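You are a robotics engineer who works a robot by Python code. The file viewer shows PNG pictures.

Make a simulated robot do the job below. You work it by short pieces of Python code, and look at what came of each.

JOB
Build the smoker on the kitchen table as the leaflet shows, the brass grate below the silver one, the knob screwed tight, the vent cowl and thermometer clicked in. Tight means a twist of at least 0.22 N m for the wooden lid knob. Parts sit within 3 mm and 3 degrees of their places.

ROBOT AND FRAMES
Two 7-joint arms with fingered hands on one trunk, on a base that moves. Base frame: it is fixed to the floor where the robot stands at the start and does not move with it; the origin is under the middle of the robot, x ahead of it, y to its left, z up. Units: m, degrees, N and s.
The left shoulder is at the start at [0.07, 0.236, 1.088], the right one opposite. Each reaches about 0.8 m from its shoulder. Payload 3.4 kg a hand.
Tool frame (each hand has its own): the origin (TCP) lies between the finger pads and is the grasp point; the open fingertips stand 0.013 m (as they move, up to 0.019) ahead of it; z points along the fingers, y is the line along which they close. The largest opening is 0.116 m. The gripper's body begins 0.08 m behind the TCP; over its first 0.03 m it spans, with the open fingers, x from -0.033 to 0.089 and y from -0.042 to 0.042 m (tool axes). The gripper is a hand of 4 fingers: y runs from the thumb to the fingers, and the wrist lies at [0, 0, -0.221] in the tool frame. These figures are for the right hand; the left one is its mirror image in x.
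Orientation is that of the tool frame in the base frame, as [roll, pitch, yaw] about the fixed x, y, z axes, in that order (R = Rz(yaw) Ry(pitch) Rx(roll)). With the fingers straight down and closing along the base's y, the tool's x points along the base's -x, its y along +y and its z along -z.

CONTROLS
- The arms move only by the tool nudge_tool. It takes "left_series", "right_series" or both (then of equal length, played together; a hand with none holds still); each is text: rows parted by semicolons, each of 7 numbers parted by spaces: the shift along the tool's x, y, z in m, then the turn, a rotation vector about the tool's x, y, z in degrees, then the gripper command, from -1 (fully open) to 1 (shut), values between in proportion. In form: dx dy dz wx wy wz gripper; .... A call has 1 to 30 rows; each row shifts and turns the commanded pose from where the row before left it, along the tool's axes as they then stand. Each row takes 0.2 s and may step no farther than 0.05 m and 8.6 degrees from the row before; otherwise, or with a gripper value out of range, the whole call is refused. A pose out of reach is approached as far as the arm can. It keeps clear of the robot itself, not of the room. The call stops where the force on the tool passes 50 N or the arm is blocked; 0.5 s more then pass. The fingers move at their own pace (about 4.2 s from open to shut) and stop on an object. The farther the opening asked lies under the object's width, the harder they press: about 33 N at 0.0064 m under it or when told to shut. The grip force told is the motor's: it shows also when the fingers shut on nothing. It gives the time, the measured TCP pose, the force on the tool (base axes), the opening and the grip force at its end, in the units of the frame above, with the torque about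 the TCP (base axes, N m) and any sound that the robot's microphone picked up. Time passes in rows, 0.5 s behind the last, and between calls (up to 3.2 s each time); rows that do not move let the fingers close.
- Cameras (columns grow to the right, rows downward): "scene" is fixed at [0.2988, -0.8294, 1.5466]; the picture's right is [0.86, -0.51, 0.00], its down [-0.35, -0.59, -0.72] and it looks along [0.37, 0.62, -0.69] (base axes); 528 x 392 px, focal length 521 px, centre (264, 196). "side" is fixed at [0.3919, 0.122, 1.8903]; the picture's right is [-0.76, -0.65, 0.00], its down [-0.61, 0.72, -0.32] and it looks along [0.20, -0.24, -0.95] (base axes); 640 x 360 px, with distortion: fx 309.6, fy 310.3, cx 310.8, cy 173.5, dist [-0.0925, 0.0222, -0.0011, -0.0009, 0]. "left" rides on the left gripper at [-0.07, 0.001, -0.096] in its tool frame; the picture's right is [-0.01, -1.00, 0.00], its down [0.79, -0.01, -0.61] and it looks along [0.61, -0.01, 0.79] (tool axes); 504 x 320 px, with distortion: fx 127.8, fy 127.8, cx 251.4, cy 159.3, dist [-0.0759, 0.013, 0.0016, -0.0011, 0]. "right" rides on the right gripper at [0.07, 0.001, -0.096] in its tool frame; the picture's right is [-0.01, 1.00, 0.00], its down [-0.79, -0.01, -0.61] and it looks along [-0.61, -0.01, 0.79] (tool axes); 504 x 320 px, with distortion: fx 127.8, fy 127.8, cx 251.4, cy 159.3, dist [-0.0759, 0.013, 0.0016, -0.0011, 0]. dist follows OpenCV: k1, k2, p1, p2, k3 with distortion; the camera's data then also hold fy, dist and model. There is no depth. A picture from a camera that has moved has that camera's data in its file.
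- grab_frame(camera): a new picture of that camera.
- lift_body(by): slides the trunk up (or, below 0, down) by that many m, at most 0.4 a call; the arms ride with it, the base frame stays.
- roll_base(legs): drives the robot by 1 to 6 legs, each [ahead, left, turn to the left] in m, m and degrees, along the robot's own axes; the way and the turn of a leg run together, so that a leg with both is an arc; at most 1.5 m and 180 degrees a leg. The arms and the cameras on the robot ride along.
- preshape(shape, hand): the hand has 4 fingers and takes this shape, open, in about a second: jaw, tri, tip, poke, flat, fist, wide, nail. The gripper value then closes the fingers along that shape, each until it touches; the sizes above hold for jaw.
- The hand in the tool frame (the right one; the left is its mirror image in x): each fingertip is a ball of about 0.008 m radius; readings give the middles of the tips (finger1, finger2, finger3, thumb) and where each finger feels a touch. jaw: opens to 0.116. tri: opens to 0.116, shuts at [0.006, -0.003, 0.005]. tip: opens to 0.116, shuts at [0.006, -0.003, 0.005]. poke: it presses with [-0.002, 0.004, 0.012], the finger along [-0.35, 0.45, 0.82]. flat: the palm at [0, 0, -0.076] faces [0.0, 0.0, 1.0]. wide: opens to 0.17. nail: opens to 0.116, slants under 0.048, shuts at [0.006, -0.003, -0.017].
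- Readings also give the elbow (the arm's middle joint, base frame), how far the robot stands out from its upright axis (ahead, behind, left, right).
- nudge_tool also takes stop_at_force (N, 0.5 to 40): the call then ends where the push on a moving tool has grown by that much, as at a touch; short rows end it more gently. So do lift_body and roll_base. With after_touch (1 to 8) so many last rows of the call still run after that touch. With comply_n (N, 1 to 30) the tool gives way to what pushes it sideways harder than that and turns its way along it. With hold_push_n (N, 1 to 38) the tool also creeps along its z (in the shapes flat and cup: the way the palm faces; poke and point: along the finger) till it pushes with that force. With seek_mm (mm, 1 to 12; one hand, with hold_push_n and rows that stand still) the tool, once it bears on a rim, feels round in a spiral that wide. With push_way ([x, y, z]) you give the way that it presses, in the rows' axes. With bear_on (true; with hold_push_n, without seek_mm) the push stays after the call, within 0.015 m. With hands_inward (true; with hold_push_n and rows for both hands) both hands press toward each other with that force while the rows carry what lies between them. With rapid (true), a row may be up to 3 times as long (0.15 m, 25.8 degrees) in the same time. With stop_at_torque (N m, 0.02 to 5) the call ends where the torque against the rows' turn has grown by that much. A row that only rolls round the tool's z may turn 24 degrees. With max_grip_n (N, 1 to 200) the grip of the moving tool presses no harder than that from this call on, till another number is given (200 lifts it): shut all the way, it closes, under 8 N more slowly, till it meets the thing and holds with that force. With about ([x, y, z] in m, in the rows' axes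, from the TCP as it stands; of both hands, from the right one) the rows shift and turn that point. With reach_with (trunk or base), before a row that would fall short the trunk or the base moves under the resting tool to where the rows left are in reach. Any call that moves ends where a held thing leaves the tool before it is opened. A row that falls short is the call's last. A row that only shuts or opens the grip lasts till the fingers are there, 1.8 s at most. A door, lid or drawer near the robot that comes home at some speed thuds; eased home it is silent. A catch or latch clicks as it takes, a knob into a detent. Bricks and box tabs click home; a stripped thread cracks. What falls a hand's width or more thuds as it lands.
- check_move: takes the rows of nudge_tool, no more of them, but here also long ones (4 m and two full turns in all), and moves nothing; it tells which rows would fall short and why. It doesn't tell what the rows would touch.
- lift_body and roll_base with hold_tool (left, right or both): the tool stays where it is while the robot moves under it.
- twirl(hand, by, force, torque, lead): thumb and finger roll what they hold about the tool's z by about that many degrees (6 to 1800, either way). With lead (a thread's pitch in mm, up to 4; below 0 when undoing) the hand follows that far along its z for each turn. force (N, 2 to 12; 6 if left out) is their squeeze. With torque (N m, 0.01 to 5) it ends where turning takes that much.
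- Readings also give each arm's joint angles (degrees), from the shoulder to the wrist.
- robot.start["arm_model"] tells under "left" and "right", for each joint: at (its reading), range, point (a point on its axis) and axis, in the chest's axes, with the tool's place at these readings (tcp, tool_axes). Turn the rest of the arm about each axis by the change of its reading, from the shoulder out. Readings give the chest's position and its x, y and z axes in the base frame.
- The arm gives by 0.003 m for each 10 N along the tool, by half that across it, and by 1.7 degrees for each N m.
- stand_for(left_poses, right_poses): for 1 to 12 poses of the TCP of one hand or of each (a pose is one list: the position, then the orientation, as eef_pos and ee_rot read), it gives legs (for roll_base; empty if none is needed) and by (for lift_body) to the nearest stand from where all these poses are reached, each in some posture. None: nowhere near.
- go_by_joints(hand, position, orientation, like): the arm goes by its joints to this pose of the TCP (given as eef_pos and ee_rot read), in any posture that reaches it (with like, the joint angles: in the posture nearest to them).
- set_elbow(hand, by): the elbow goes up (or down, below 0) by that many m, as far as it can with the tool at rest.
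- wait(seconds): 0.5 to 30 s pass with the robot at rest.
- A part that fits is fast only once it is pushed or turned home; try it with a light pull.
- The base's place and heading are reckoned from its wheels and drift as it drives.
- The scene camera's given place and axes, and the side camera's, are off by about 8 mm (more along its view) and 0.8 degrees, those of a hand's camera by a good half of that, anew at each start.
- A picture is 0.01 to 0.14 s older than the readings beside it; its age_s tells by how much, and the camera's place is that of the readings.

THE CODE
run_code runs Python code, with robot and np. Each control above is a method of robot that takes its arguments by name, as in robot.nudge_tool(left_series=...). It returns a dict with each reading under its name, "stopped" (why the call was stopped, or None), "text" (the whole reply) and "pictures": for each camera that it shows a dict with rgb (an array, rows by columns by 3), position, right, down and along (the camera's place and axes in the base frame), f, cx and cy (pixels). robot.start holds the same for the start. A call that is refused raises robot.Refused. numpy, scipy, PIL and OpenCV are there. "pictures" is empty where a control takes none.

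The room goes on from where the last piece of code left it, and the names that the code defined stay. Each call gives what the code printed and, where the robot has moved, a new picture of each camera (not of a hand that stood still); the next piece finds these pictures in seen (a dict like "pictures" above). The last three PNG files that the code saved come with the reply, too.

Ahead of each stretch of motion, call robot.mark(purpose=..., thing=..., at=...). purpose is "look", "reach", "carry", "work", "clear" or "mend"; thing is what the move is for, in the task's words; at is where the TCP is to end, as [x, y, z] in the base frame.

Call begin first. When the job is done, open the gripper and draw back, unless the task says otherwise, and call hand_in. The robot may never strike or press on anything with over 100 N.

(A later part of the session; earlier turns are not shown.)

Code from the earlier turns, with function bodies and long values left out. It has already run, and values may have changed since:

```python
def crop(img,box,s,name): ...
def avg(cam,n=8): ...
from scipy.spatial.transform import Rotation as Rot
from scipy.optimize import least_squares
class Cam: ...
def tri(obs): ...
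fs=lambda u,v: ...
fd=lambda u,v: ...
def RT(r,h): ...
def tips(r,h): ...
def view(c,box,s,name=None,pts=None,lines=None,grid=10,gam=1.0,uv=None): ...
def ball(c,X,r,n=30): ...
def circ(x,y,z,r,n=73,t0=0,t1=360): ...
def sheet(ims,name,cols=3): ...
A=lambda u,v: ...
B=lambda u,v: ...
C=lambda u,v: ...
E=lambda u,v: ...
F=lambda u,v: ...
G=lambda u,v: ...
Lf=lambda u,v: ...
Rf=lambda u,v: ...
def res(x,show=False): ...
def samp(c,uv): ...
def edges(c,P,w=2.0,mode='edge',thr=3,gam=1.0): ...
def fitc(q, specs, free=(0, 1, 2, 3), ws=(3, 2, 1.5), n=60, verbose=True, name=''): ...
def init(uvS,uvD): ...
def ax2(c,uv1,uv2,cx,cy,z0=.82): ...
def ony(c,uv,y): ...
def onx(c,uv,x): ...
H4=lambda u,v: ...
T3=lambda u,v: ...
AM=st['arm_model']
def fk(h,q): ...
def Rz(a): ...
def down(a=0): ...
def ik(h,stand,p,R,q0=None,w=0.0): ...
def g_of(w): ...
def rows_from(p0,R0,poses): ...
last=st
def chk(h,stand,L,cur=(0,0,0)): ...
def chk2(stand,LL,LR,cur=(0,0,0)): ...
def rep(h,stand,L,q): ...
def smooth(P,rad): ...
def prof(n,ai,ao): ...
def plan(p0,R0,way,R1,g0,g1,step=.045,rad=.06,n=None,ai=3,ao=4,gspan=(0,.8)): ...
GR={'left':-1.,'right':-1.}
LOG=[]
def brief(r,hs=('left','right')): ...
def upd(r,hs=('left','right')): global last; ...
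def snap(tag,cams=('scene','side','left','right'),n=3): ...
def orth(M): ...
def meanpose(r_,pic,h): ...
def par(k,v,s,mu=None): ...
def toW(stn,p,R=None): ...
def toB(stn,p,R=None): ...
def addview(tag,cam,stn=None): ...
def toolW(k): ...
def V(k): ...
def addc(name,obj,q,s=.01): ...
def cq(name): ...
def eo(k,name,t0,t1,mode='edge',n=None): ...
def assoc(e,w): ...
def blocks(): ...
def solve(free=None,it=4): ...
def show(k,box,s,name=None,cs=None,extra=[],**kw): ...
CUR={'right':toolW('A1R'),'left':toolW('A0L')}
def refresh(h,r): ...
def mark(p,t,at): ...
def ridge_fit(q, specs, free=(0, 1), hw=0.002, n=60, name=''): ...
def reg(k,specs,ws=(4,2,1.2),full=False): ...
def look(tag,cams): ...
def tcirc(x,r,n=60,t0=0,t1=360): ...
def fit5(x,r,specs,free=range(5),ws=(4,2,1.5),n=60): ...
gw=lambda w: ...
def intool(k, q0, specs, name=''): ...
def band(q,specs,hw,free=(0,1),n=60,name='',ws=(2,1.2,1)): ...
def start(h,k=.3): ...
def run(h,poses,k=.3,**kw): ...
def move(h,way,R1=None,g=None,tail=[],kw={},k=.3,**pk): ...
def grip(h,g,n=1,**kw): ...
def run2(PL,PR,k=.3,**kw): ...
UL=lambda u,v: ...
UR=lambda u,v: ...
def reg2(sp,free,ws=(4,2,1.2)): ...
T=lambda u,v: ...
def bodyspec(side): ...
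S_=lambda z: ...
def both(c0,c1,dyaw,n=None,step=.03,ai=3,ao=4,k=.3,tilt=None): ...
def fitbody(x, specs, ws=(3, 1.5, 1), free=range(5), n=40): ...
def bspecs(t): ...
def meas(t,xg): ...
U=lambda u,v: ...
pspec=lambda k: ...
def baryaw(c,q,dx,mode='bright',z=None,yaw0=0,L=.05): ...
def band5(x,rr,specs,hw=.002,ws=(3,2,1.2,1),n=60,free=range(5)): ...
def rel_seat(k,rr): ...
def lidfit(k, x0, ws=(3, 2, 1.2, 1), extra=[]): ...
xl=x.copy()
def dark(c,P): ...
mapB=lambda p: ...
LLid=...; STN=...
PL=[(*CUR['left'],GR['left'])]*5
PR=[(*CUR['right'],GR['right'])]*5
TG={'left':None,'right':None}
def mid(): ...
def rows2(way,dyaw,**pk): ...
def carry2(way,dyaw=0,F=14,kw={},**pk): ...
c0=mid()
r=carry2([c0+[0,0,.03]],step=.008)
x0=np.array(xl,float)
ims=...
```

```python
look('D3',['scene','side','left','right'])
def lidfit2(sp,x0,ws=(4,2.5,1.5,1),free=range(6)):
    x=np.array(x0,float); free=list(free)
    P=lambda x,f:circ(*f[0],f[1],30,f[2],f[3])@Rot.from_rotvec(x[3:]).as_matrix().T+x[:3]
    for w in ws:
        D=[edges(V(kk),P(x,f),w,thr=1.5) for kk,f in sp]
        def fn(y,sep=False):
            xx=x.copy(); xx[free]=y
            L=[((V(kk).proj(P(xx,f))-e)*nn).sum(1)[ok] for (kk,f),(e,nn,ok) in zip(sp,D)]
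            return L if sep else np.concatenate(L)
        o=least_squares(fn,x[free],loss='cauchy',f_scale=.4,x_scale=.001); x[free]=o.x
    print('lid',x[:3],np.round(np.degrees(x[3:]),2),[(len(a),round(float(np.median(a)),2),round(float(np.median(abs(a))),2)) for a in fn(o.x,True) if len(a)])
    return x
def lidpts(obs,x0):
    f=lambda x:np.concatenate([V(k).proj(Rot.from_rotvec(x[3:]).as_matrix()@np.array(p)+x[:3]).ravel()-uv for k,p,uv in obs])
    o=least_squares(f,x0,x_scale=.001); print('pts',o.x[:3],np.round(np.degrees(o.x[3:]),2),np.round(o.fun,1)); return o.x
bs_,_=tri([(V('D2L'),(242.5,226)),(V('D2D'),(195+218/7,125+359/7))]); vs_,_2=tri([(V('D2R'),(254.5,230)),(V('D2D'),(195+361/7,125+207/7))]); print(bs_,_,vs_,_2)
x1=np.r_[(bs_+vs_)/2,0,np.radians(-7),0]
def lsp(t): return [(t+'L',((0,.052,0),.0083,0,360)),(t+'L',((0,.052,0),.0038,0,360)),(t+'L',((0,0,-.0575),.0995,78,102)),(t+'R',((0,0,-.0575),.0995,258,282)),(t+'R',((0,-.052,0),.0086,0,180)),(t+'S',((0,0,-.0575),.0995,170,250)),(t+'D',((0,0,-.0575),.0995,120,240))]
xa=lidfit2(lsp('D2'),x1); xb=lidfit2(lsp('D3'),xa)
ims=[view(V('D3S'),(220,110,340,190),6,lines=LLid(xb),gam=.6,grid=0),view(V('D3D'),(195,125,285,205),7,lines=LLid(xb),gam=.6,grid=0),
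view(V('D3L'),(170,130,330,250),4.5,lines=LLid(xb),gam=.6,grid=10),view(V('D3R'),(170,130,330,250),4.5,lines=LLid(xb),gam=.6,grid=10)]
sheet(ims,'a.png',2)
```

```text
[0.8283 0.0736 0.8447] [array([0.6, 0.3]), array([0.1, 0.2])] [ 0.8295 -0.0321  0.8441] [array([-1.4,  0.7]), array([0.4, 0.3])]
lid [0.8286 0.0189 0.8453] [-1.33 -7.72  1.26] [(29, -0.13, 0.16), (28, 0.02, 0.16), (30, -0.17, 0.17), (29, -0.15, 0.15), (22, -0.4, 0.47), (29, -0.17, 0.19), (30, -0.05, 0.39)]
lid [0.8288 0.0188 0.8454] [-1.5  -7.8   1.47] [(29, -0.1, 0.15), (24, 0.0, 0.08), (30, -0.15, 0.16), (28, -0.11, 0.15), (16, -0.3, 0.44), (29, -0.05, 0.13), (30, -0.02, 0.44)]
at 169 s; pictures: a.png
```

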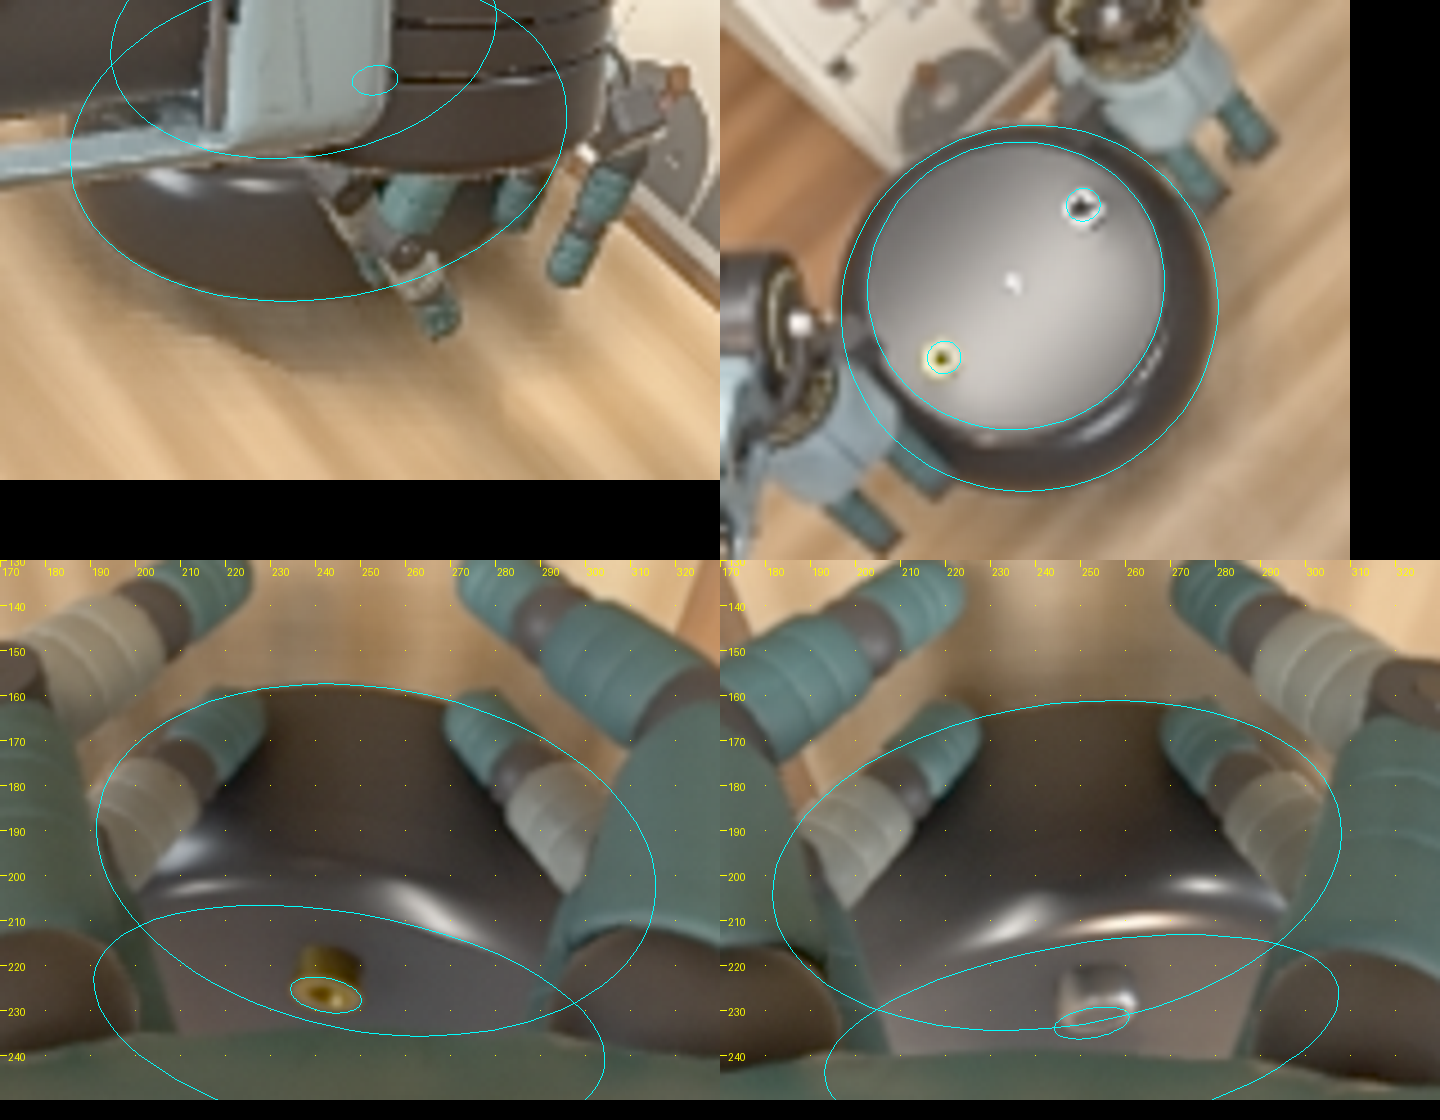

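```python
c0=mid()
mark('mend','lid',[c0[0],c0[1]-.119,0.7735])
r=carry2([[c0[0],c0[1],0.780]],step=.008,kw={})
r=carry2([[c0[0],c0[1],0.7733]],F=3,n=7,ai=5,ao=2)
look('D4',['scene','side','left','right'])
```

```text
t 171.2 stopped: None
  left {'eef_pos': [0.8362, 0.1304, 0.7848], 'ee_rot': [-179.7, 0.2, -89.8], 'ft_force': [1.8, 15.9, 10.0], 'ft_torque': [-0.17, 0.0, 0.02], 'grip_width': 0.0395, 'finger_force': 0.0, 'shape': 'tri', 'fingertips': [[-0.0191, 0.0281, 0.0054], [0.019, 0.0273, 0.0038], [0.0193, -0.0286, 0.0056], [-0.0179, -0.0278, 0.0051]], 'touch': [None, [0.0236, 0.0246, 0.005], [0.023, -0.0261, 0.0057], None], 'joint angles': [80.3, 35.1, -107.9, 77.8, -93.7, 65.4, 45.7], 'elbow': [0.6164, 0.3063, 1.1353]}
  right {'eef_pos': [0.8368, -0.1051, 0.7846], 'ee_rot': [-180.0, 0.2, -90.4], 'ft_force': [-0.8, -17.2, 9.8], 'ft_torque': [0.16, 0.02, 0.03], 'grip_width': 0.0412, 'finger_force': 0.1, 'shape': 'wide', 'fingertips': [[0.019, 0.0282, 0.0038], [-0.0191, 0.029, 0.0059], [-0.019, -0.0281, 0.0053], [0.0181, -0.0284, 0.0043]], 'touch': [None, [-0.0224, 0.0271, 0.0053], [-0.0232, -0.0263, 0.0063], None], 'joint angles': [78.1, 8.9, -106.5, 61.2, -91.8, 68.2, 54.1], 'elbow': [0.6436, -0.3175, 1.118]}
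   {"left joints allow a turn about the tool's z of": [210.0, -120.0], "right joints allow a turn about the tool's z of": [120.0, -220.0], 'robot x, y, heading': [0.3105, -0.0604, -0.7], 'chest position': [0.3117, -0.0614, 1.1835]}
  W left [0.8334 0.1351 0.7851] [-179.65    0.3   -89.74]
  W right [ 0.8348 -0.1005  0.7852] [-179.99    0.14  -90.26]
mid [0.8341 0.0173 0.7852] span [-0.0013  0.2355 -0.0002]
t 173.3 stopped: None
  left {'eef_pos': [0.8352, 0.1342, 0.7725], 'ee_rot': [-179.7, 0.2, -90.2], 'ft_force': [0.2, 3.1, 5.4], 'ft_torque': [-0.05, 0.04, 0.04], 'grip_width': 0.039, 'finger_force': 0.1, 'shape': 'tri', 'fingertips': [[-0.0188, 0.027, 0.0039], [0.019, 0.0273, 0.0038], [0.0187, -0.0255, 0.0038], [-0.0179, -0.0278, 0.0051]], 'touch': [[-0.0164, 0.0296, 0.0136], [0.0212, 0.0273, 0.0119], [0.0243, -0.0258, 0.0071], [-0.0204, -0.0305, 0.0139]], 'joint angles': [78.9, 34.9, -108.2, 76.7, -94.1, 64.0, 44.8], 'elbow': [0.6163, 0.3043, 1.1274]}
  right {'eef_pos': [0.835, -0.1069, 0.7716], 'ee_rot': [-180.0, 0.1, -90.3], 'ft_force': [-0.1, -6.7, 7.1], 'ft_torque': [0.03, -0.09, -0.05], 'grip_width': 0.0405, 'finger_force': 0.1, 'shape': 'wide', 'fingertips': [[0.019, 0.0282, 0.0038], [-0.0201, 0.026, 0.0033], [-0.0185, -0.0257, 0.0042], [0.0181, -0.0284, 0.0043]], 'touch': [[0.0199, 0.0296, 0.0131], [-0.0217, 0.0276, 0.0088], [-0.0214, -0.0267, 0.0103], [0.0227, -0.0308, 0.0139]], 'joint angles': [76.9, 8.6, -107.0, 60.1, -92.3, 67.1, 53.6], 'elbow': [0.643, -0.3169, 1.1137]}
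   {"left joints allow a turn about the tool's z of": [210.0, -130.0], "right joints allow a turn about the tool's z of": [120.0, -220.0], 'robot x, y, heading': [0.3105, -0.0604, -0.7], 'chest position': [0.3133, -0.0607, 1.1837]}
  W left [0.8321 0.1392 0.7723] [-179.72    0.28  -90.  ]
  W right [ 0.8335 -0.1026  0.7722] [180.     0.08 -90.16]
mid [0.8328 0.0183 0.7723] span [-0.0014  0.2418  0.0001]
at 173 s; pictures: scene, right, left, side
```

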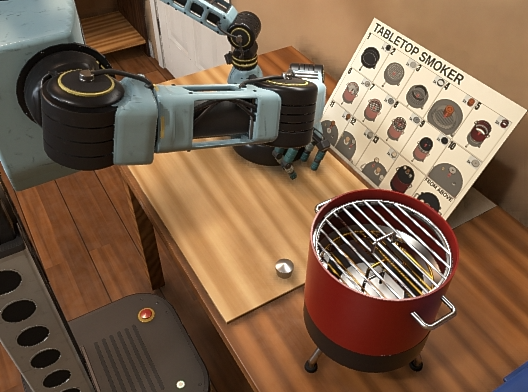

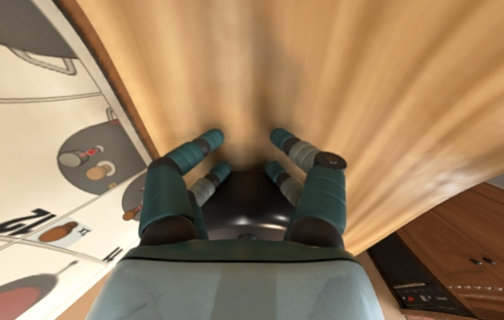

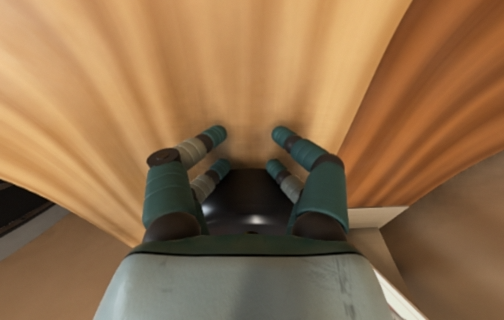

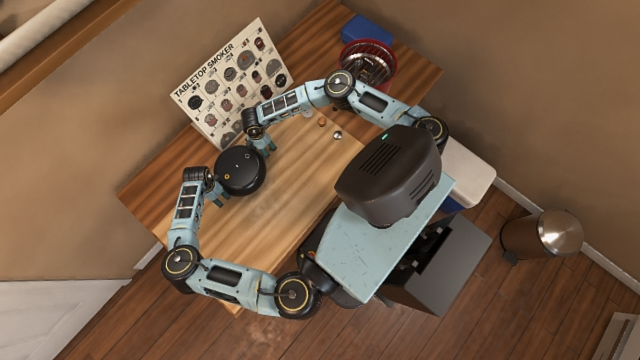

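```python
c0=mid()
mark('reach','lid',[c0[0],c0[1]-.116,0.7738])
r=carry2([[c0[0],c0[1],0.7738]],F=25,n=8,ai=1,ao=6)
print(last['left_touch'],last['right_touch'])
look('D5',['scene','side','left','right'])
print([ (round(l.get('clock',0)),np.round(l['chest position'],3)) for l in LOG if 'chest position' in l][::6])
for cz in (1.184,1.26,1.34,1.43):
    print(cz)
    rep('left',(0.30,-0.355,-13,cz),[('hi',(0.6856,-0.3945,1.05),90),('set',(0.6856,-0.3945,1.018),90)],last['left_joint angles'])
    rep('right',(0.30,-0.355,-13,cz),[('hi',(0.6856,-0.6285,1.05),90),('set',(0.6856,-0.6285,1.018),90)],last['right_joint angles'])
print(AM['left']['range'])
```

```text
t 175.5 stopped: None
  left {'eef_pos': [0.8362, 0.1333, 0.7732], 'ee_rot': [-179.8, 0.7, -88.9], 'ft_force': [1.2, 24.0, 5.5], 'ft_torque': [-0.03, -0.07, 0.64], 'grip_width': 0.0404, 'finger_force': 0.1, 'shape': 'tri', 'fingertips': [[-0.0188, 0.027, 0.0039], [0.0188, 0.0286, 0.0052], [0.0186, -0.03, 0.0045], [-0.0179, -0.0278, 0.0051]], 'touch': [None, [0.0229, 0.0295, 0.0088], [0.0243, -0.0309, 0.0047], None], 'joint angles': [78.9, 34.3, -108.2, 76.2, -94.3, 64.5, 46.3], 'elbow': [0.6192, 0.3033, 1.1268]}
  right {'eef_pos': [0.8353, -0.105, 0.7732], 'ee_rot': [-179.9, -0.3, -91.6], 'ft_force': [-2.9, -25.8, 9.5], 'ft_torque': [0.04, -0.05, -0.52], 'grip_width': 0.0396, 'finger_force': 0.1, 'shape': 'wide', 'fingertips': [[0.0193, 0.028, 0.0055], [-0.0192, 0.0292, 0.006], [-0.0191, -0.0292, 0.0056], [0.0187, -0.0278, 0.0051]], 'touch': [None, [-0.0216, 0.0287, 0.0105], [-0.0227, -0.0288, 0.006], [0.0141, -0.0293, 0.014]], 'joint angles': [76.8, 7.7, -107.0, 59.1, -92.4, 67.5, 54.8], 'elbow': [0.6443, -0.3093, 1.1129]}
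   {"left joints allow a turn about the tool's z of": [210.0, -120.0], "right joints allow a turn about the tool's z of": [120.0, -220.0], 'robot x, y, heading': [0.3105, -0.0604, -0.7], 'chest position': [0.3128, -0.0603, 1.1837]}
  W left [0.8336 0.1387 0.773 ] [-179.77    0.74  -88.68]
  W right [ 0.8337 -0.0998  0.773 ] [-179.96   -0.33  -91.43]
mid [0.8337 0.0194 0.773 ] span [-0.0002  0.2385 -0.0001]
[None, [0.0229, 0.0295, 0.0088], [0.0243, -0.0309, 0.0047], None] [None, [-0.0216, 0.0287, 0.0105], [-0.0227, -0.0288, 0.006], [0.0141, -0.0293, 0.014]]
[(3, array([ 0.002, -0.002,  1.088])), (16, array([ 0.195, -0.049,  1.088])), (32, array([ 0.195, -0.051,  1.089])), (44, array([ 0.194, -0.051,  1.084])), (57, array([ 0.196, -0.051,  1.083])), (76, array([ 0.302, -0.361,  1.182])), (88, array([ 0.3  , -0.357,  1.184])), (104, array([ 0.302, -0.361,  1.184])), (121, array([ 0.302, -0.361,  1.185])), (139, array([ 0.3  , -0.36 ,  1.183])), (152, array([ 0.301, -0.358,  1.184])), (165, array([ 0.315, -0.061,  1.184])), (176, array([ 0.313, -0.06 ,  1.184]))]
1.184
left hi       [ 117   28 -102  110  -67   84   91] err 0.0 elbow [ 0.67 -0.09  1.29] d 0.379
left set      [ 113   28 -103  111  -72   81   93] err 0.0 elbow [ 0.67 -0.09  1.28] d 0.373
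right hi       [ 115   49 -104  109  -73   90   45] err 0.0 elbow [ 0.45 -0.82  1.26] d 0.383
right set      [ 111   50 -104  110  -77   87   46] err 0.0 elbow [ 0.45 -0.83  1.25] d 0.377
1.26
left hi       [ 104   28 -102  112  -80   80   95] err 0.0 elbow [ 0.68 -0.09  1.32] d 0.369
left set      [  99   28 -103  112  -85   79   96] err 0.0 elbow [ 0.69 -0.1   1.3 ] d 0.37
right hi       [ 102   50 -102  111  -84   85   47] err 0.0 elbow [ 0.46 -0.83  1.3 ] d 0.373
right set      [  96   50 -101  111  -88   83   47] err 0.0 elbow [ 0.46 -0.83  1.28] d 0.374
1.34
left hi       [  90   28 -103  111  -94   78   97] err 0.0 elbow [ 0.69 -0.1   1.34] d 0.375
left set      [  85   27 -103  109  -99   77   96] err 0.0 elbow [ 0.69 -0.1   1.31] d 0.383
right hi       [ 87  50 -99 110 -95  80  47] err 0.0 elbow [ 0.46 -0.83  1.33] d 0.38
right set      [  81   49  -98  108 -100   78   47] err 0.0 elbow [ 0.46 -0.83  1.31] d 0.387
1.43
left hi       [  75   26 -103  104 -108   75   95] err 0.0 elbow [ 0.68 -0.1   1.36] d 0.402
left set      [  70   25 -102  100 -112   74   93] err 0.0 elbow [ 0.68 -0.11  1.34] d 0.415
right hi       [  73   47  -98  103 -106   73   46] err 0.0 elbow [ 0.47 -0.82  1.37] d 0.406
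right set      [  67   45  -96   99 -110   71   45] err 0.0 elbow [ 0.47 -0.81  1.35] d 0.419
[[-66.0, 170.0], [-23.0, 147.0], [-147.0, 147.0], [2.0, 144.0], [-164.0, 164.0], [-115.0, 115.0], [-172.0, 172.0]]
at 176 s; pictures: scene, right, side
```

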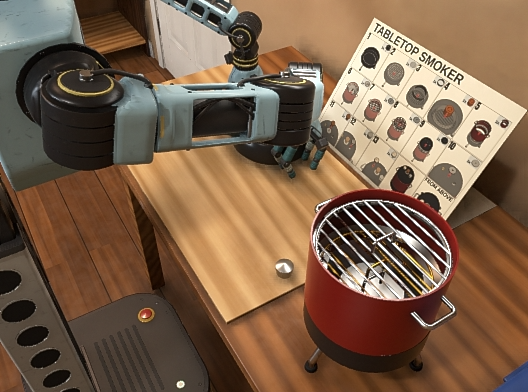

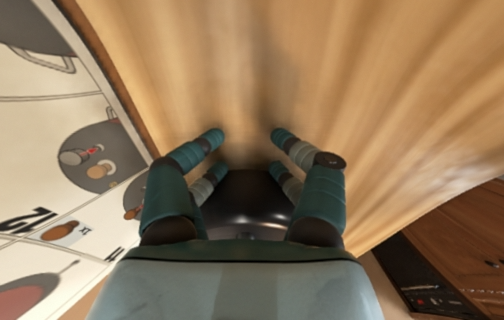

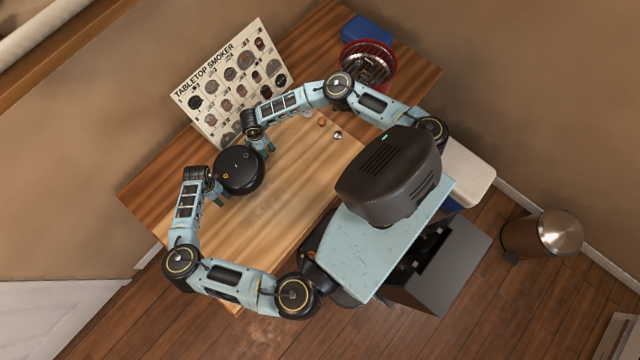

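```python
def lsp0(t): return [(t+'L',((0,0,-.0575),.0995,78,102)),(t+'R',((0,0,-.0575),.0995,258,282)),(t+'S',((0,0,-.0575),.0995,160,250)),(t+'D',((0,0,-.0575),.0995,120,240)),(t+'D',((0,.052,0),.0083,0,360)),(t+'D',((0,-.052,0),.0086,0,360))]
for t in ('D4','D5'):
    xc=lidfit2(lsp0(t),[.838,.019,.8229,0,0,0],free=(0,1,5))
xo=lidfit2([s for s in lsp0('D1') if s[0]!='D1S'],[.834,.018,.8229,0,0,0],free=(0,1,5))
ims=[view(V('D5S'),(220,110,340,190),6,lines=LLid(xc),gam=.6,grid=0),view(V('D5D'),(195,125,285,205),7,lines=LLid(xc),gam=.6,grid=0),
view(V('D5L'),(170,130,330,250),4.5,lines=LLid(xc),gam=.6,grid=10),view(V('D5R'),(170,130,330,250),4.5,lines=LLid(xc),gam=.6,grid=10)]
sheet(ims,'a.png',2)
```

```text
lid [0.8357 0.0197 0.8229] [0.   0.   0.22] [(25, -0.08, 0.12), (27, 0.0, 0.3), (30, -0.01, 0.1), (30, 0.31, 0.31), (28, 0.22, 0.28)]
lid [0.8401 0.0208 0.8229] [ 0.    0.   -1.22] [(3, 0.09, 0.51), (30, -0.0, 0.11), (29, -0.01, 0.3), (30, -0.05, 0.11), (30, 0.19, 0.19), (27, 0.43, 0.45)]
lid [0.8349 0.0174 0.8229] [0.   0.   0.36] [(28, 0.04, 0.08), (30, 0.01, 0.16), (30, 0.21, 0.21), (29, 0.37, 0.38)]
at 176 s; pictures: a.png
```

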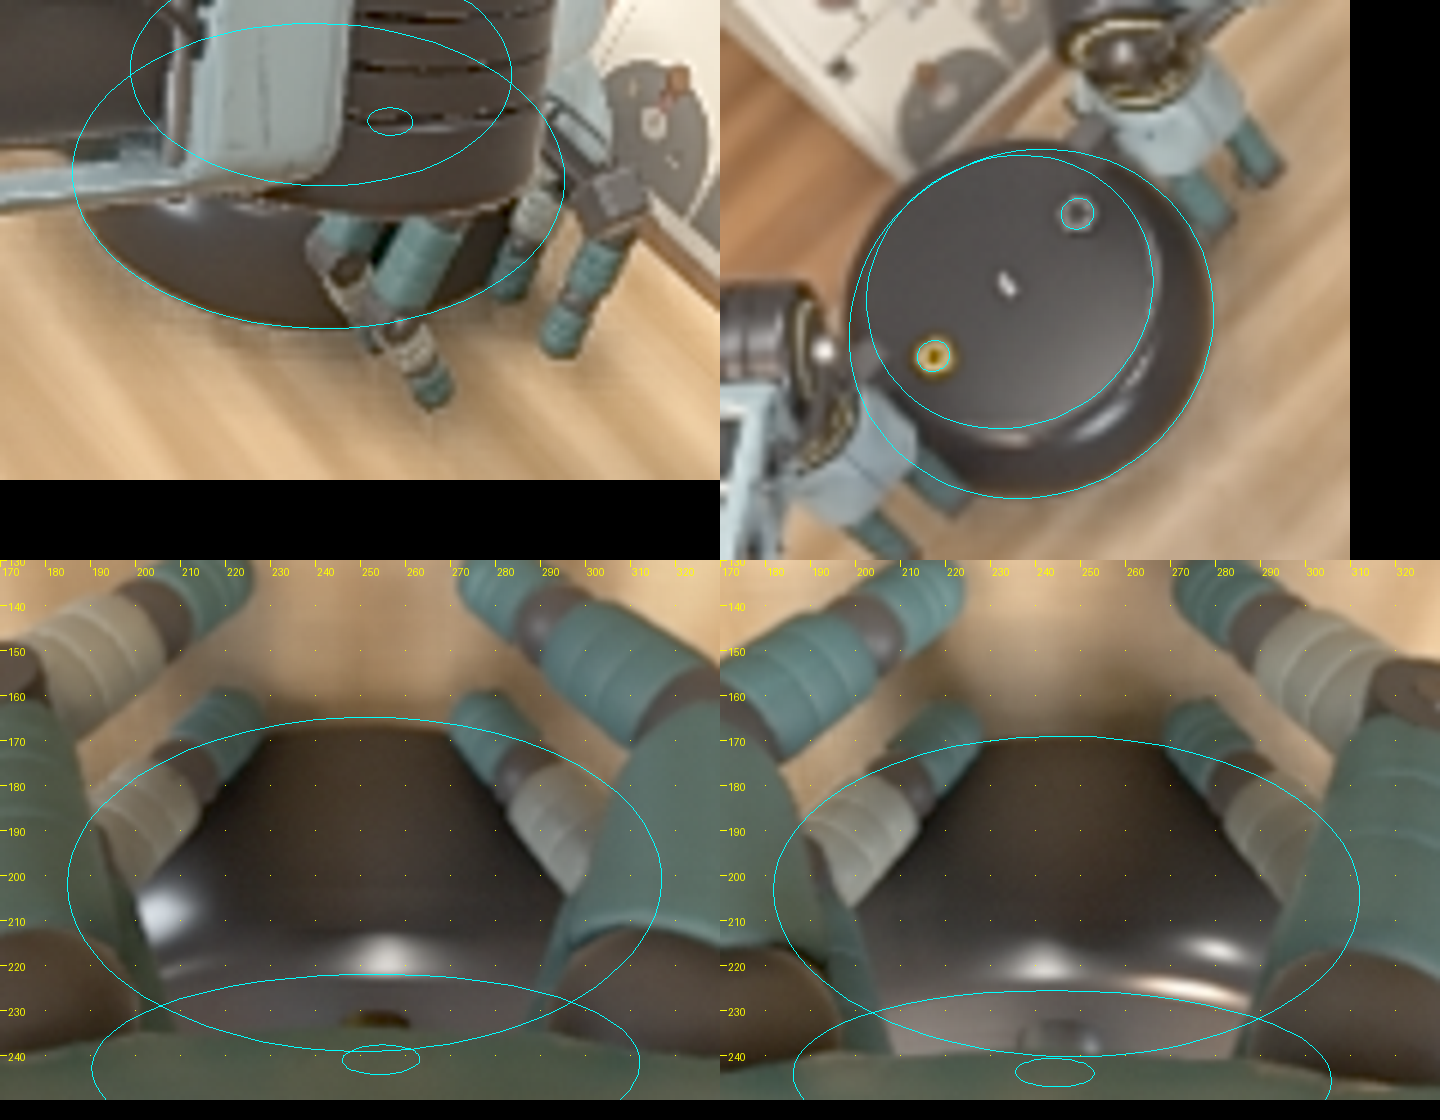

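```python
mark('mend','lid',CUR['right'][0]+[0,0,.002])
PL=plan(*CUR['left'],[CUR['left'][0]+[0,0,.002]],Rz(3)@CUR['left'][1],GR['left'],GR['left'],n=4)
PR=plan(*CUR['right'],[CUR['right'][0]+[0,0,.002]],Rz(-3)@CUR['right'][1],GR['right'],GR['right'],n=4)
r=run2(PL,PR,hands_inward=True,hold_push_n=24)
look('D6',['scene','side','left','right'])
xc=lidfit2(lsp0('D6'),xc,free=(0,1,5))
```

```text
t 177.0 stopped: None
  left {'eef_pos': [0.8359, 0.1332, 0.7731], 'ee_rot': [180.0, 0.5, -86.9], 'ft_force': [0.4, 23.2, 3.0], 'ft_torque': [0.05, -0.09, 0.15], 'grip_width': 0.0405, 'finger_force': 0.0, 'shape': 'tri', 'fingertips': [[-0.0188, 0.027, 0.0039], [0.0188, 0.0286, 0.0052], [0.0191, -0.0288, 0.0044], [-0.0179, -0.0278, 0.0051]], 'touch': [None, [0.0242, 0.0278, 0.0044], [0.0235, -0.0289, 0.0063], None], 'joint angles': [78.9, 34.5, -108.0, 76.4, -94.2, 64.7, 48.3], 'elbow': [0.6192, 0.3033, 1.1268]}
  right {'eef_pos': [0.8355, -0.1046, 0.7732], 'ee_rot': [179.9, -0.2, -93.2], 'ft_force': [-1.9, -22.2, 2.8], 'ft_torque': [-0.14, 0.05, 0.08], 'grip_width': 0.0396, 'finger_force': 0.1, 'shape': 'wide', 'fingertips': [[0.0193, 0.028, 0.0055], [-0.0186, 0.0281, 0.005], [-0.0189, -0.0302, 0.005], [0.0187, -0.0278, 0.0051]], 'touch': [None, [-0.023, 0.0269, 0.0064], [-0.0243, -0.0293, 0.0048], [0.0169, -0.0309, 0.0137]], 'joint angles': [76.8, 7.8, -106.9, 59.3, -92.3, 67.6, 56.5], 'elbow': [0.6443, -0.3093, 1.1129]}
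   {"left joints allow a turn about the tool's z of": [220.0, -120.0], "right joints allow a turn about the tool's z of": [110.0, -220.0], 'robot x, y, heading': [0.3105, -0.0604, -0.7], 'chest position': [0.3128, -0.0612, 1.184]}
  W left [0.8326 0.1384 0.7727] [179.96   0.53 -86.68]
  err mm [-1.  -0.3 -2.3]
  W right [ 0.8335 -0.0992  0.7732] [179.85  -0.26 -93.02]
  err mm [-0.2  0.6 -1.8]
lid [0.8409 0.0212 0.8229] [ 0.    0.   -0.56] [(2, -0.32, 0.6), (28, 0.01, 0.09), (27, 0.04, 0.28), (30, -0.0, 0.1), (30, 0.2, 0.2), (27, 0.52, 0.52)]
at 177 s; pictures: scene, side
```

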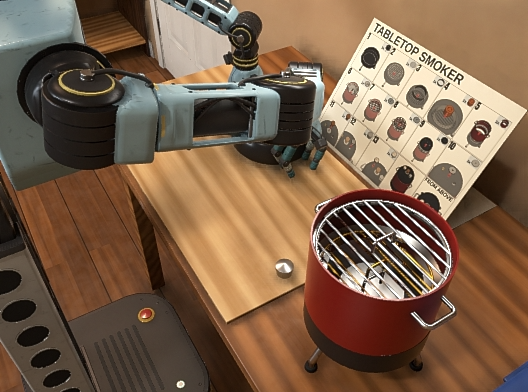

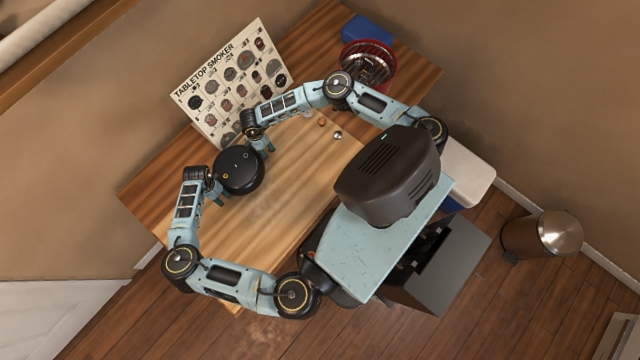

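```python
mark('carry','lid',[0.686,-0.63,1.018])
r=robot.lift_body(by=0.04); upd(r)
for h in('left','right'): refresh(h,r)
print(mid(),CUR['left'][0]-CUR['right'][0])
look('D7',['scene','side','left','right'])
x0=xc.copy(); x0[2]+=.038
xd=lidfit2(lsp0('D7'),x0)
ims=[view(V('D7S'),(220,110,340,190),6,lines=LLid(xd),gam=.6,grid=0),view(V('D7D'),(195,125,285,205),7,lines=LLid(xd),gam=.6,grid=0),
view(V('D7L'),(170,130,330,250),4.5,lines=LLid(xd),gam=.6,grid=10),view(V('D7R'),(170,130,330,250),4.5,lines=LLid(xd),gam=.6,grid=10)]
sheet(ims,'a.png',2)
```

```text
t 178.2 stopped: None
  left {'eef_pos': [0.8349, 0.1334, 0.8115], 'ee_rot': [179.9, 0.7, -86.8], 'ft_force': [1.5, 21.5, -2.4], 'ft_torque': [0.17, 0.01, 0.16], 'grip_width': 0.0403, 'finger_force': 0.1, 'shape': 'tri', 'fingertips': [[-0.0188, 0.027, 0.0039], [0.0188, 0.0286, 0.0052], [0.0191, -0.0288, 0.0044], [-0.0179, -0.0278, 0.0051]], 'touch': [None, [0.0236, 0.027, 0.005], [0.0247, -0.0286, 0.0051], None], 'joint angles': [78.8, 34.5, -108.1, 76.5, -94.4, 64.7, 48.6], 'elbow': [0.6188, 0.302, 1.1683]}
  right {'eef_pos': [0.8366, -0.1051, 0.8105], 'ee_rot': [179.7, -0.5, -93.2], 'ft_force': [-1.2, -22.0, -2.0], 'ft_torque': [-0.16, 0.04, 0.02], 'grip_width': 0.0395, 'finger_force': 0.0, 'shape': 'wide', 'fingertips': [[0.0193, 0.028, 0.0055], [-0.0186, 0.0281, 0.005], [-0.0193, -0.029, 0.005], [0.0187, -0.0278, 0.0051]], 'touch': [None, [-0.0226, 0.0271, 0.0051], [-0.0245, -0.0289, 0.0049], None], 'joint angles': [76.7, 7.4, -107.3, 59.0, -92.2, 67.5, 56.5], 'elbow': [0.6422, -0.3111, 1.1534]}
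   {'robot x, y, heading': [0.3105, -0.0604, -0.7], 'chest position': [0.3149, -0.0615, 1.2234]}
  W left [0.832  0.1386 0.8111] [179.9    0.73 -86.64]
  W right [ 0.8344 -0.0996  0.8104] [179.67  -0.56 -93.02]
[0.8332 0.0195 0.8108] [-0.0024  0.2382  0.0007]
lid [0.8414 0.0209 0.8611] [ 2.21 -0.12  1.08] [(26, -0.01, 0.09), (27, -0.01, 0.09), (29, -0.11, 0.2), (30, 0.09, 0.11), (30, 0.2, 0.2), (29, 0.31, 0.31)]
at 178 s; pictures: scene, right, left, side, a.png
```

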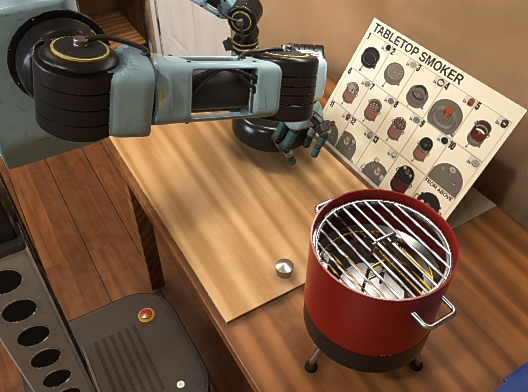

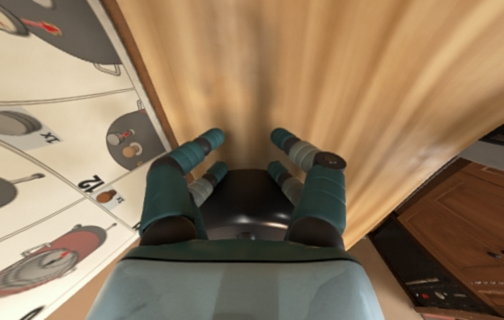

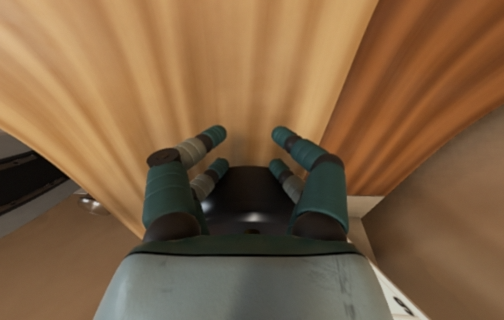

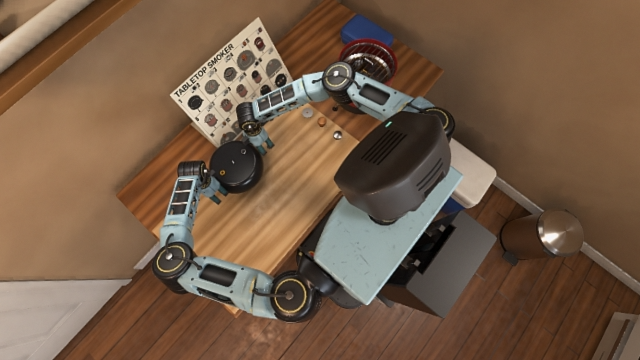

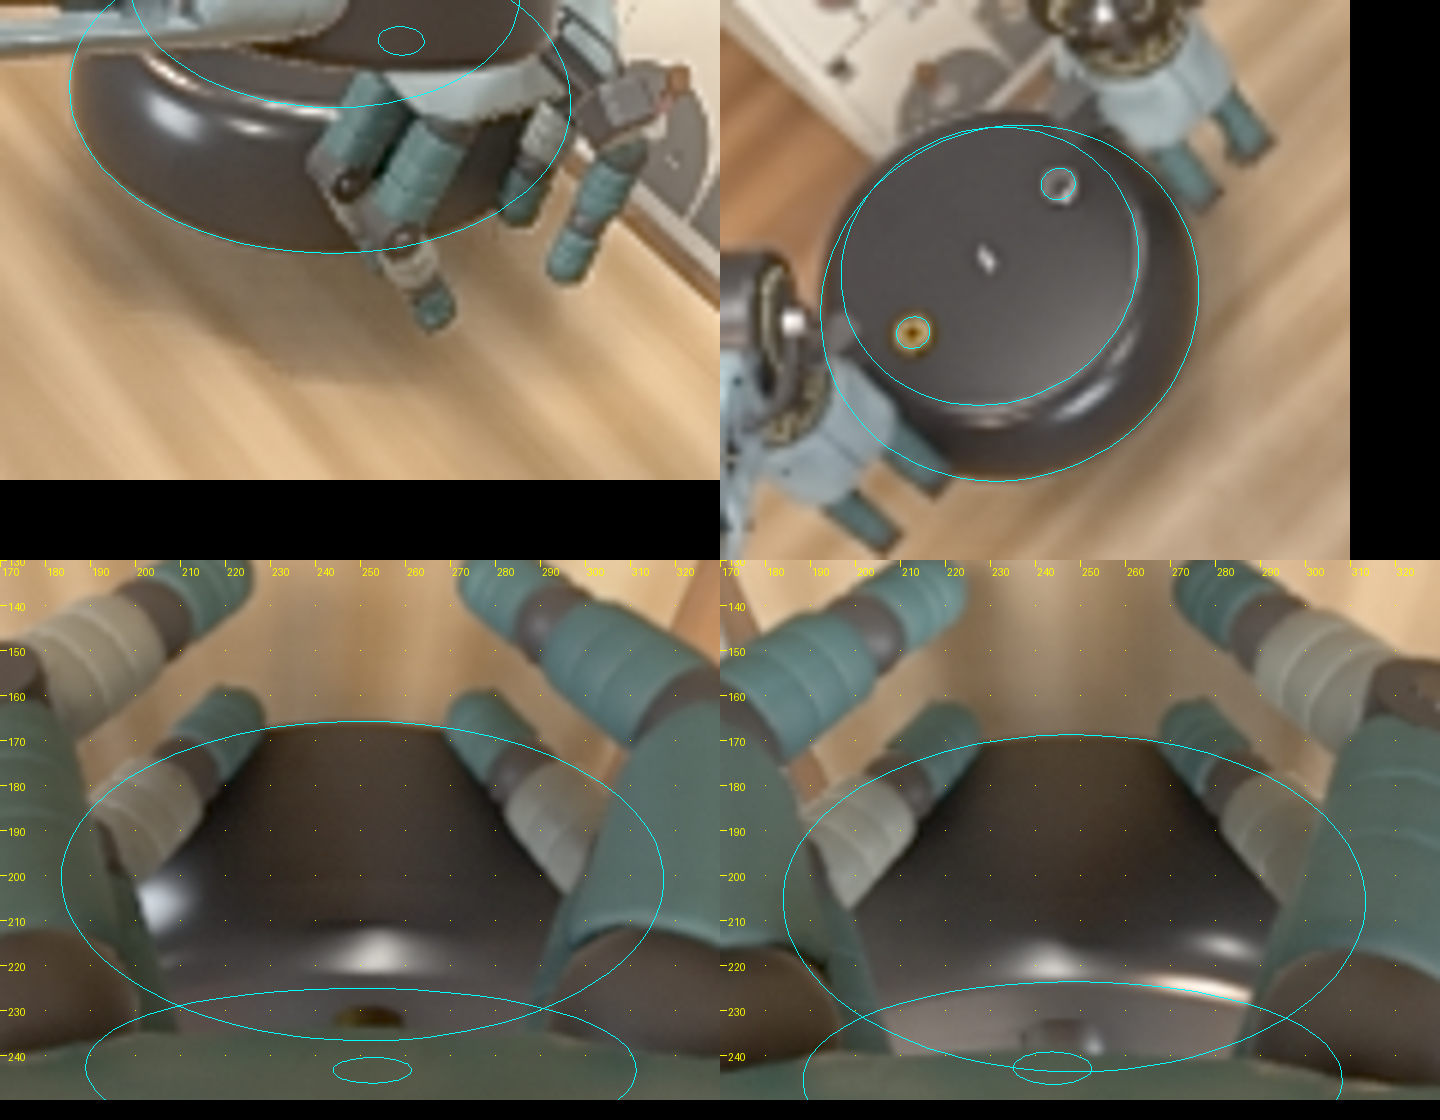

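```python
print(sorted(set(tuple(l['robot x, y, heading']) for l in LOG if 'robot x, y, heading' in l)))
cur=np.array(last['robot x, y, heading']); fin=np.array([0.30,-0.355,-13.3])
off=xd[:3]-mid(); print('off',off)
tb=toB(STN,[0.6856-off[0],-0.5115-off[1],1.052])
tc=Rz(cur[2]-fin[2])@(tb-[fin[0],fin[1],0])+[cur[0],cur[1],0]; tw=toW(STN,tc); print(tw,cur[2]-fin[2])
c0=mid()
kw=rows2([c0+[-.02,-.02,.09],tw],cur[2]-fin[2],step=.024,ai=4,ao=5)
print(len(kw['left_series'].split(';')))
r=carry2([c0+[-.02,-.02,.09],tw],cur[2]-fin[2],F=24,step=.024,ai=4,ao=5)
look('D8',['scene','side','left','right'])
```

```text
[(-0.0006, -0.0008, 0.3), (0.1923, -0.0503, 0.0), (0.1923, -0.0502, 0.0), (0.2623, 0.2058, -0.1), (0.2624, 0.2058, -0.1), (0.2996, -0.3596, -13.0), (0.2996, -0.3595, -13.1), (0.2996, -0.3595, -13.0), (0.3105, -0.0604, -0.7)]
off [0.0082 0.0013 0.0503]
[ 0.7132 -0.1317  1.052 ] 12.600000000000001
18
t 182.6 stopped: None
  left {'eef_pos': [0.6971, -0.0526, 1.0554], 'ee_rot': [179.7, 0.3, -74.6], 'ft_force': [0.4, -0.1, 0.3], 'ft_torque': [0.0, 0.04, 0.01], 'grip_width': 0.0393, 'finger_force': 0.0, 'shape': 'tri', 'fingertips': [[-0.0188, 0.027, 0.0039], [0.0196, 0.0284, 0.005], [0.0192, -0.0269, 0.0039], [-0.0179, -0.0278, 0.0051]], 'joint angles': [101.4, 22.3, -91.7, 107.5, -79.1, 89.6, 101.1], 'elbow': [0.642, 0.25, 1.275]}
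  right {'eef_pos': [0.7329, -0.2222, 1.0519], 'ee_rot': [-179.6, 0.2, -80.7], 'ft_force': [0.4, 0.1, 0.4], 'ft_torque': [0.0, -0.03, -0.03], 'grip_width': 0.0391, 'finger_force': 0.2, 'shape': 'wide', 'fingertips': [[0.0188, 0.0291, 0.0049], [-0.0194, 0.0268, 0.0037], [-0.0187, -0.0267, 0.0041], [0.0187, -0.0278, 0.0051]], 'joint angles': [103.5, 48.2, -95.8, 114.3, -80.4, 89.8, 55.6], 'elbow': [0.5732, -0.485, 1.2674]}
   {"left joints allow a turn about the tool's z of": [270.0, -70.0], "right joints allow a turn about the tool's z of": [120.0, -220.0], 'robot x, y, heading': [0.3105, -0.0604, -0.7], 'chest position': [0.314, -0.0618, 1.2241], 'heard': 'thud'}
  W left [ 0.6944 -0.0482  1.0549] [179.71   0.34 -74.4 ]
  W right [ 0.7317 -0.2178  1.052 ] [-179.68    0.12  -80.52]
mid [ 0.713  -0.133   1.0535] span [-0.0372  0.1696  0.0029]
at 183 s; pictures: scene, right, left, side
```

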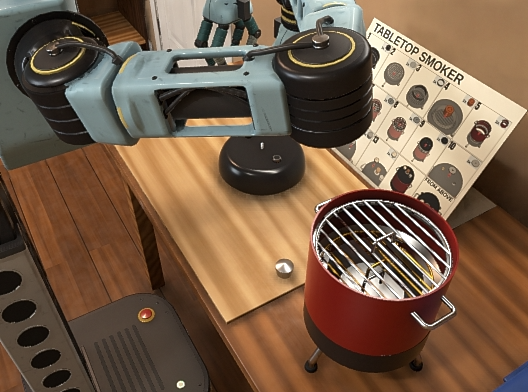

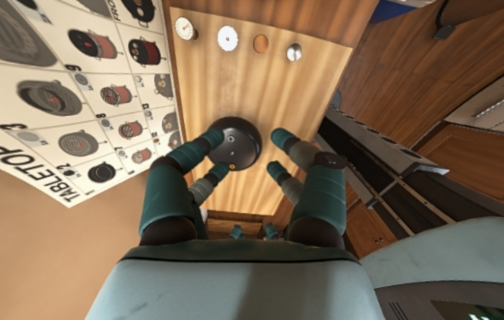

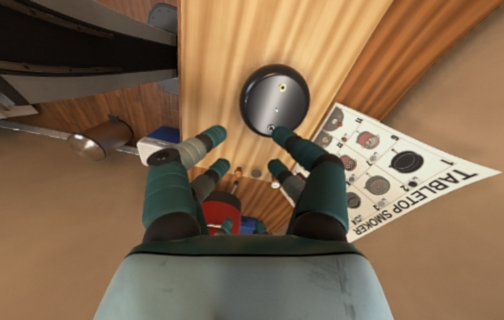

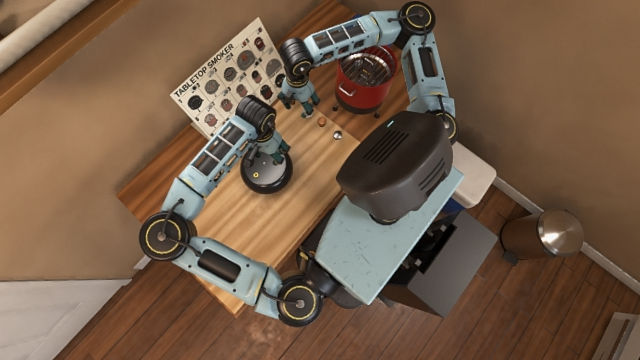

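```python
cL=V('D8L')
a=cL.onz((282.5,87.5),.8229); b=cL.onz((271.5,129.5),.8229); print(a,b,np.linalg.norm(a-b))
x0=np.r_[(a+b)/2,0,0,np.arctan2(-(a-b)[0],(a-b)[1])]
sp=[('D8L',((0,.052,0),.0083,0,360)),('D8S',((0,0,-.0575),.0995,160,320)),('D8D',((0,0,-.0575),.0995,100,240)),('D8D',((0,.052,0),.0083,0,360)),('D8S',((0,-.052,0),.0086,0,360)),('D8L',((0,0,-.045),.0995,-30,230))]
xe=lidfit2(sp,x0,free=(0,1,5))
cs=['washer','knob','cowl','thermo','body2']
ims=[view(V('D8S'),(205,120,325,205),6,lines=LLid(xe),gam=.6,grid=0),view(V('D8D'),(225,100,355,205),5,lines=LLid(xe)+[circ(*cq(n)) for n in cs],gam=.6,grid=0),
view(V('D8L'),(220,50,330,150),6,lines=LLid(xe),gam=.6,grid=10),view(V('D8R'),(160,10,320,180),4,lines=LLid(xe)+[circ(*cq(n)) for n in cs[:4]],gam=.6,grid=10)]
sheet(ims,'a.png',2)
view(V('D8D'),(280,20,640,360),3,'b.png',gam=.7,grid=20)
```

```text
[ 0.7579 -0.0018  0.8229] [ 0.7718 -0.1081  0.8229] 0.10719616709675431
lid [ 0.7661 -0.0527  0.8229] [0.  0.  6.7] [(19, -0.21, 0.24), (30, -0.27, 0.28), (30, -0.02, 0.09), (30, 0.2, 0.2), (28, 0.19, 0.21), (22, -0.04, 0.21)]
at 183 s; pictures: a.png, b.png
```

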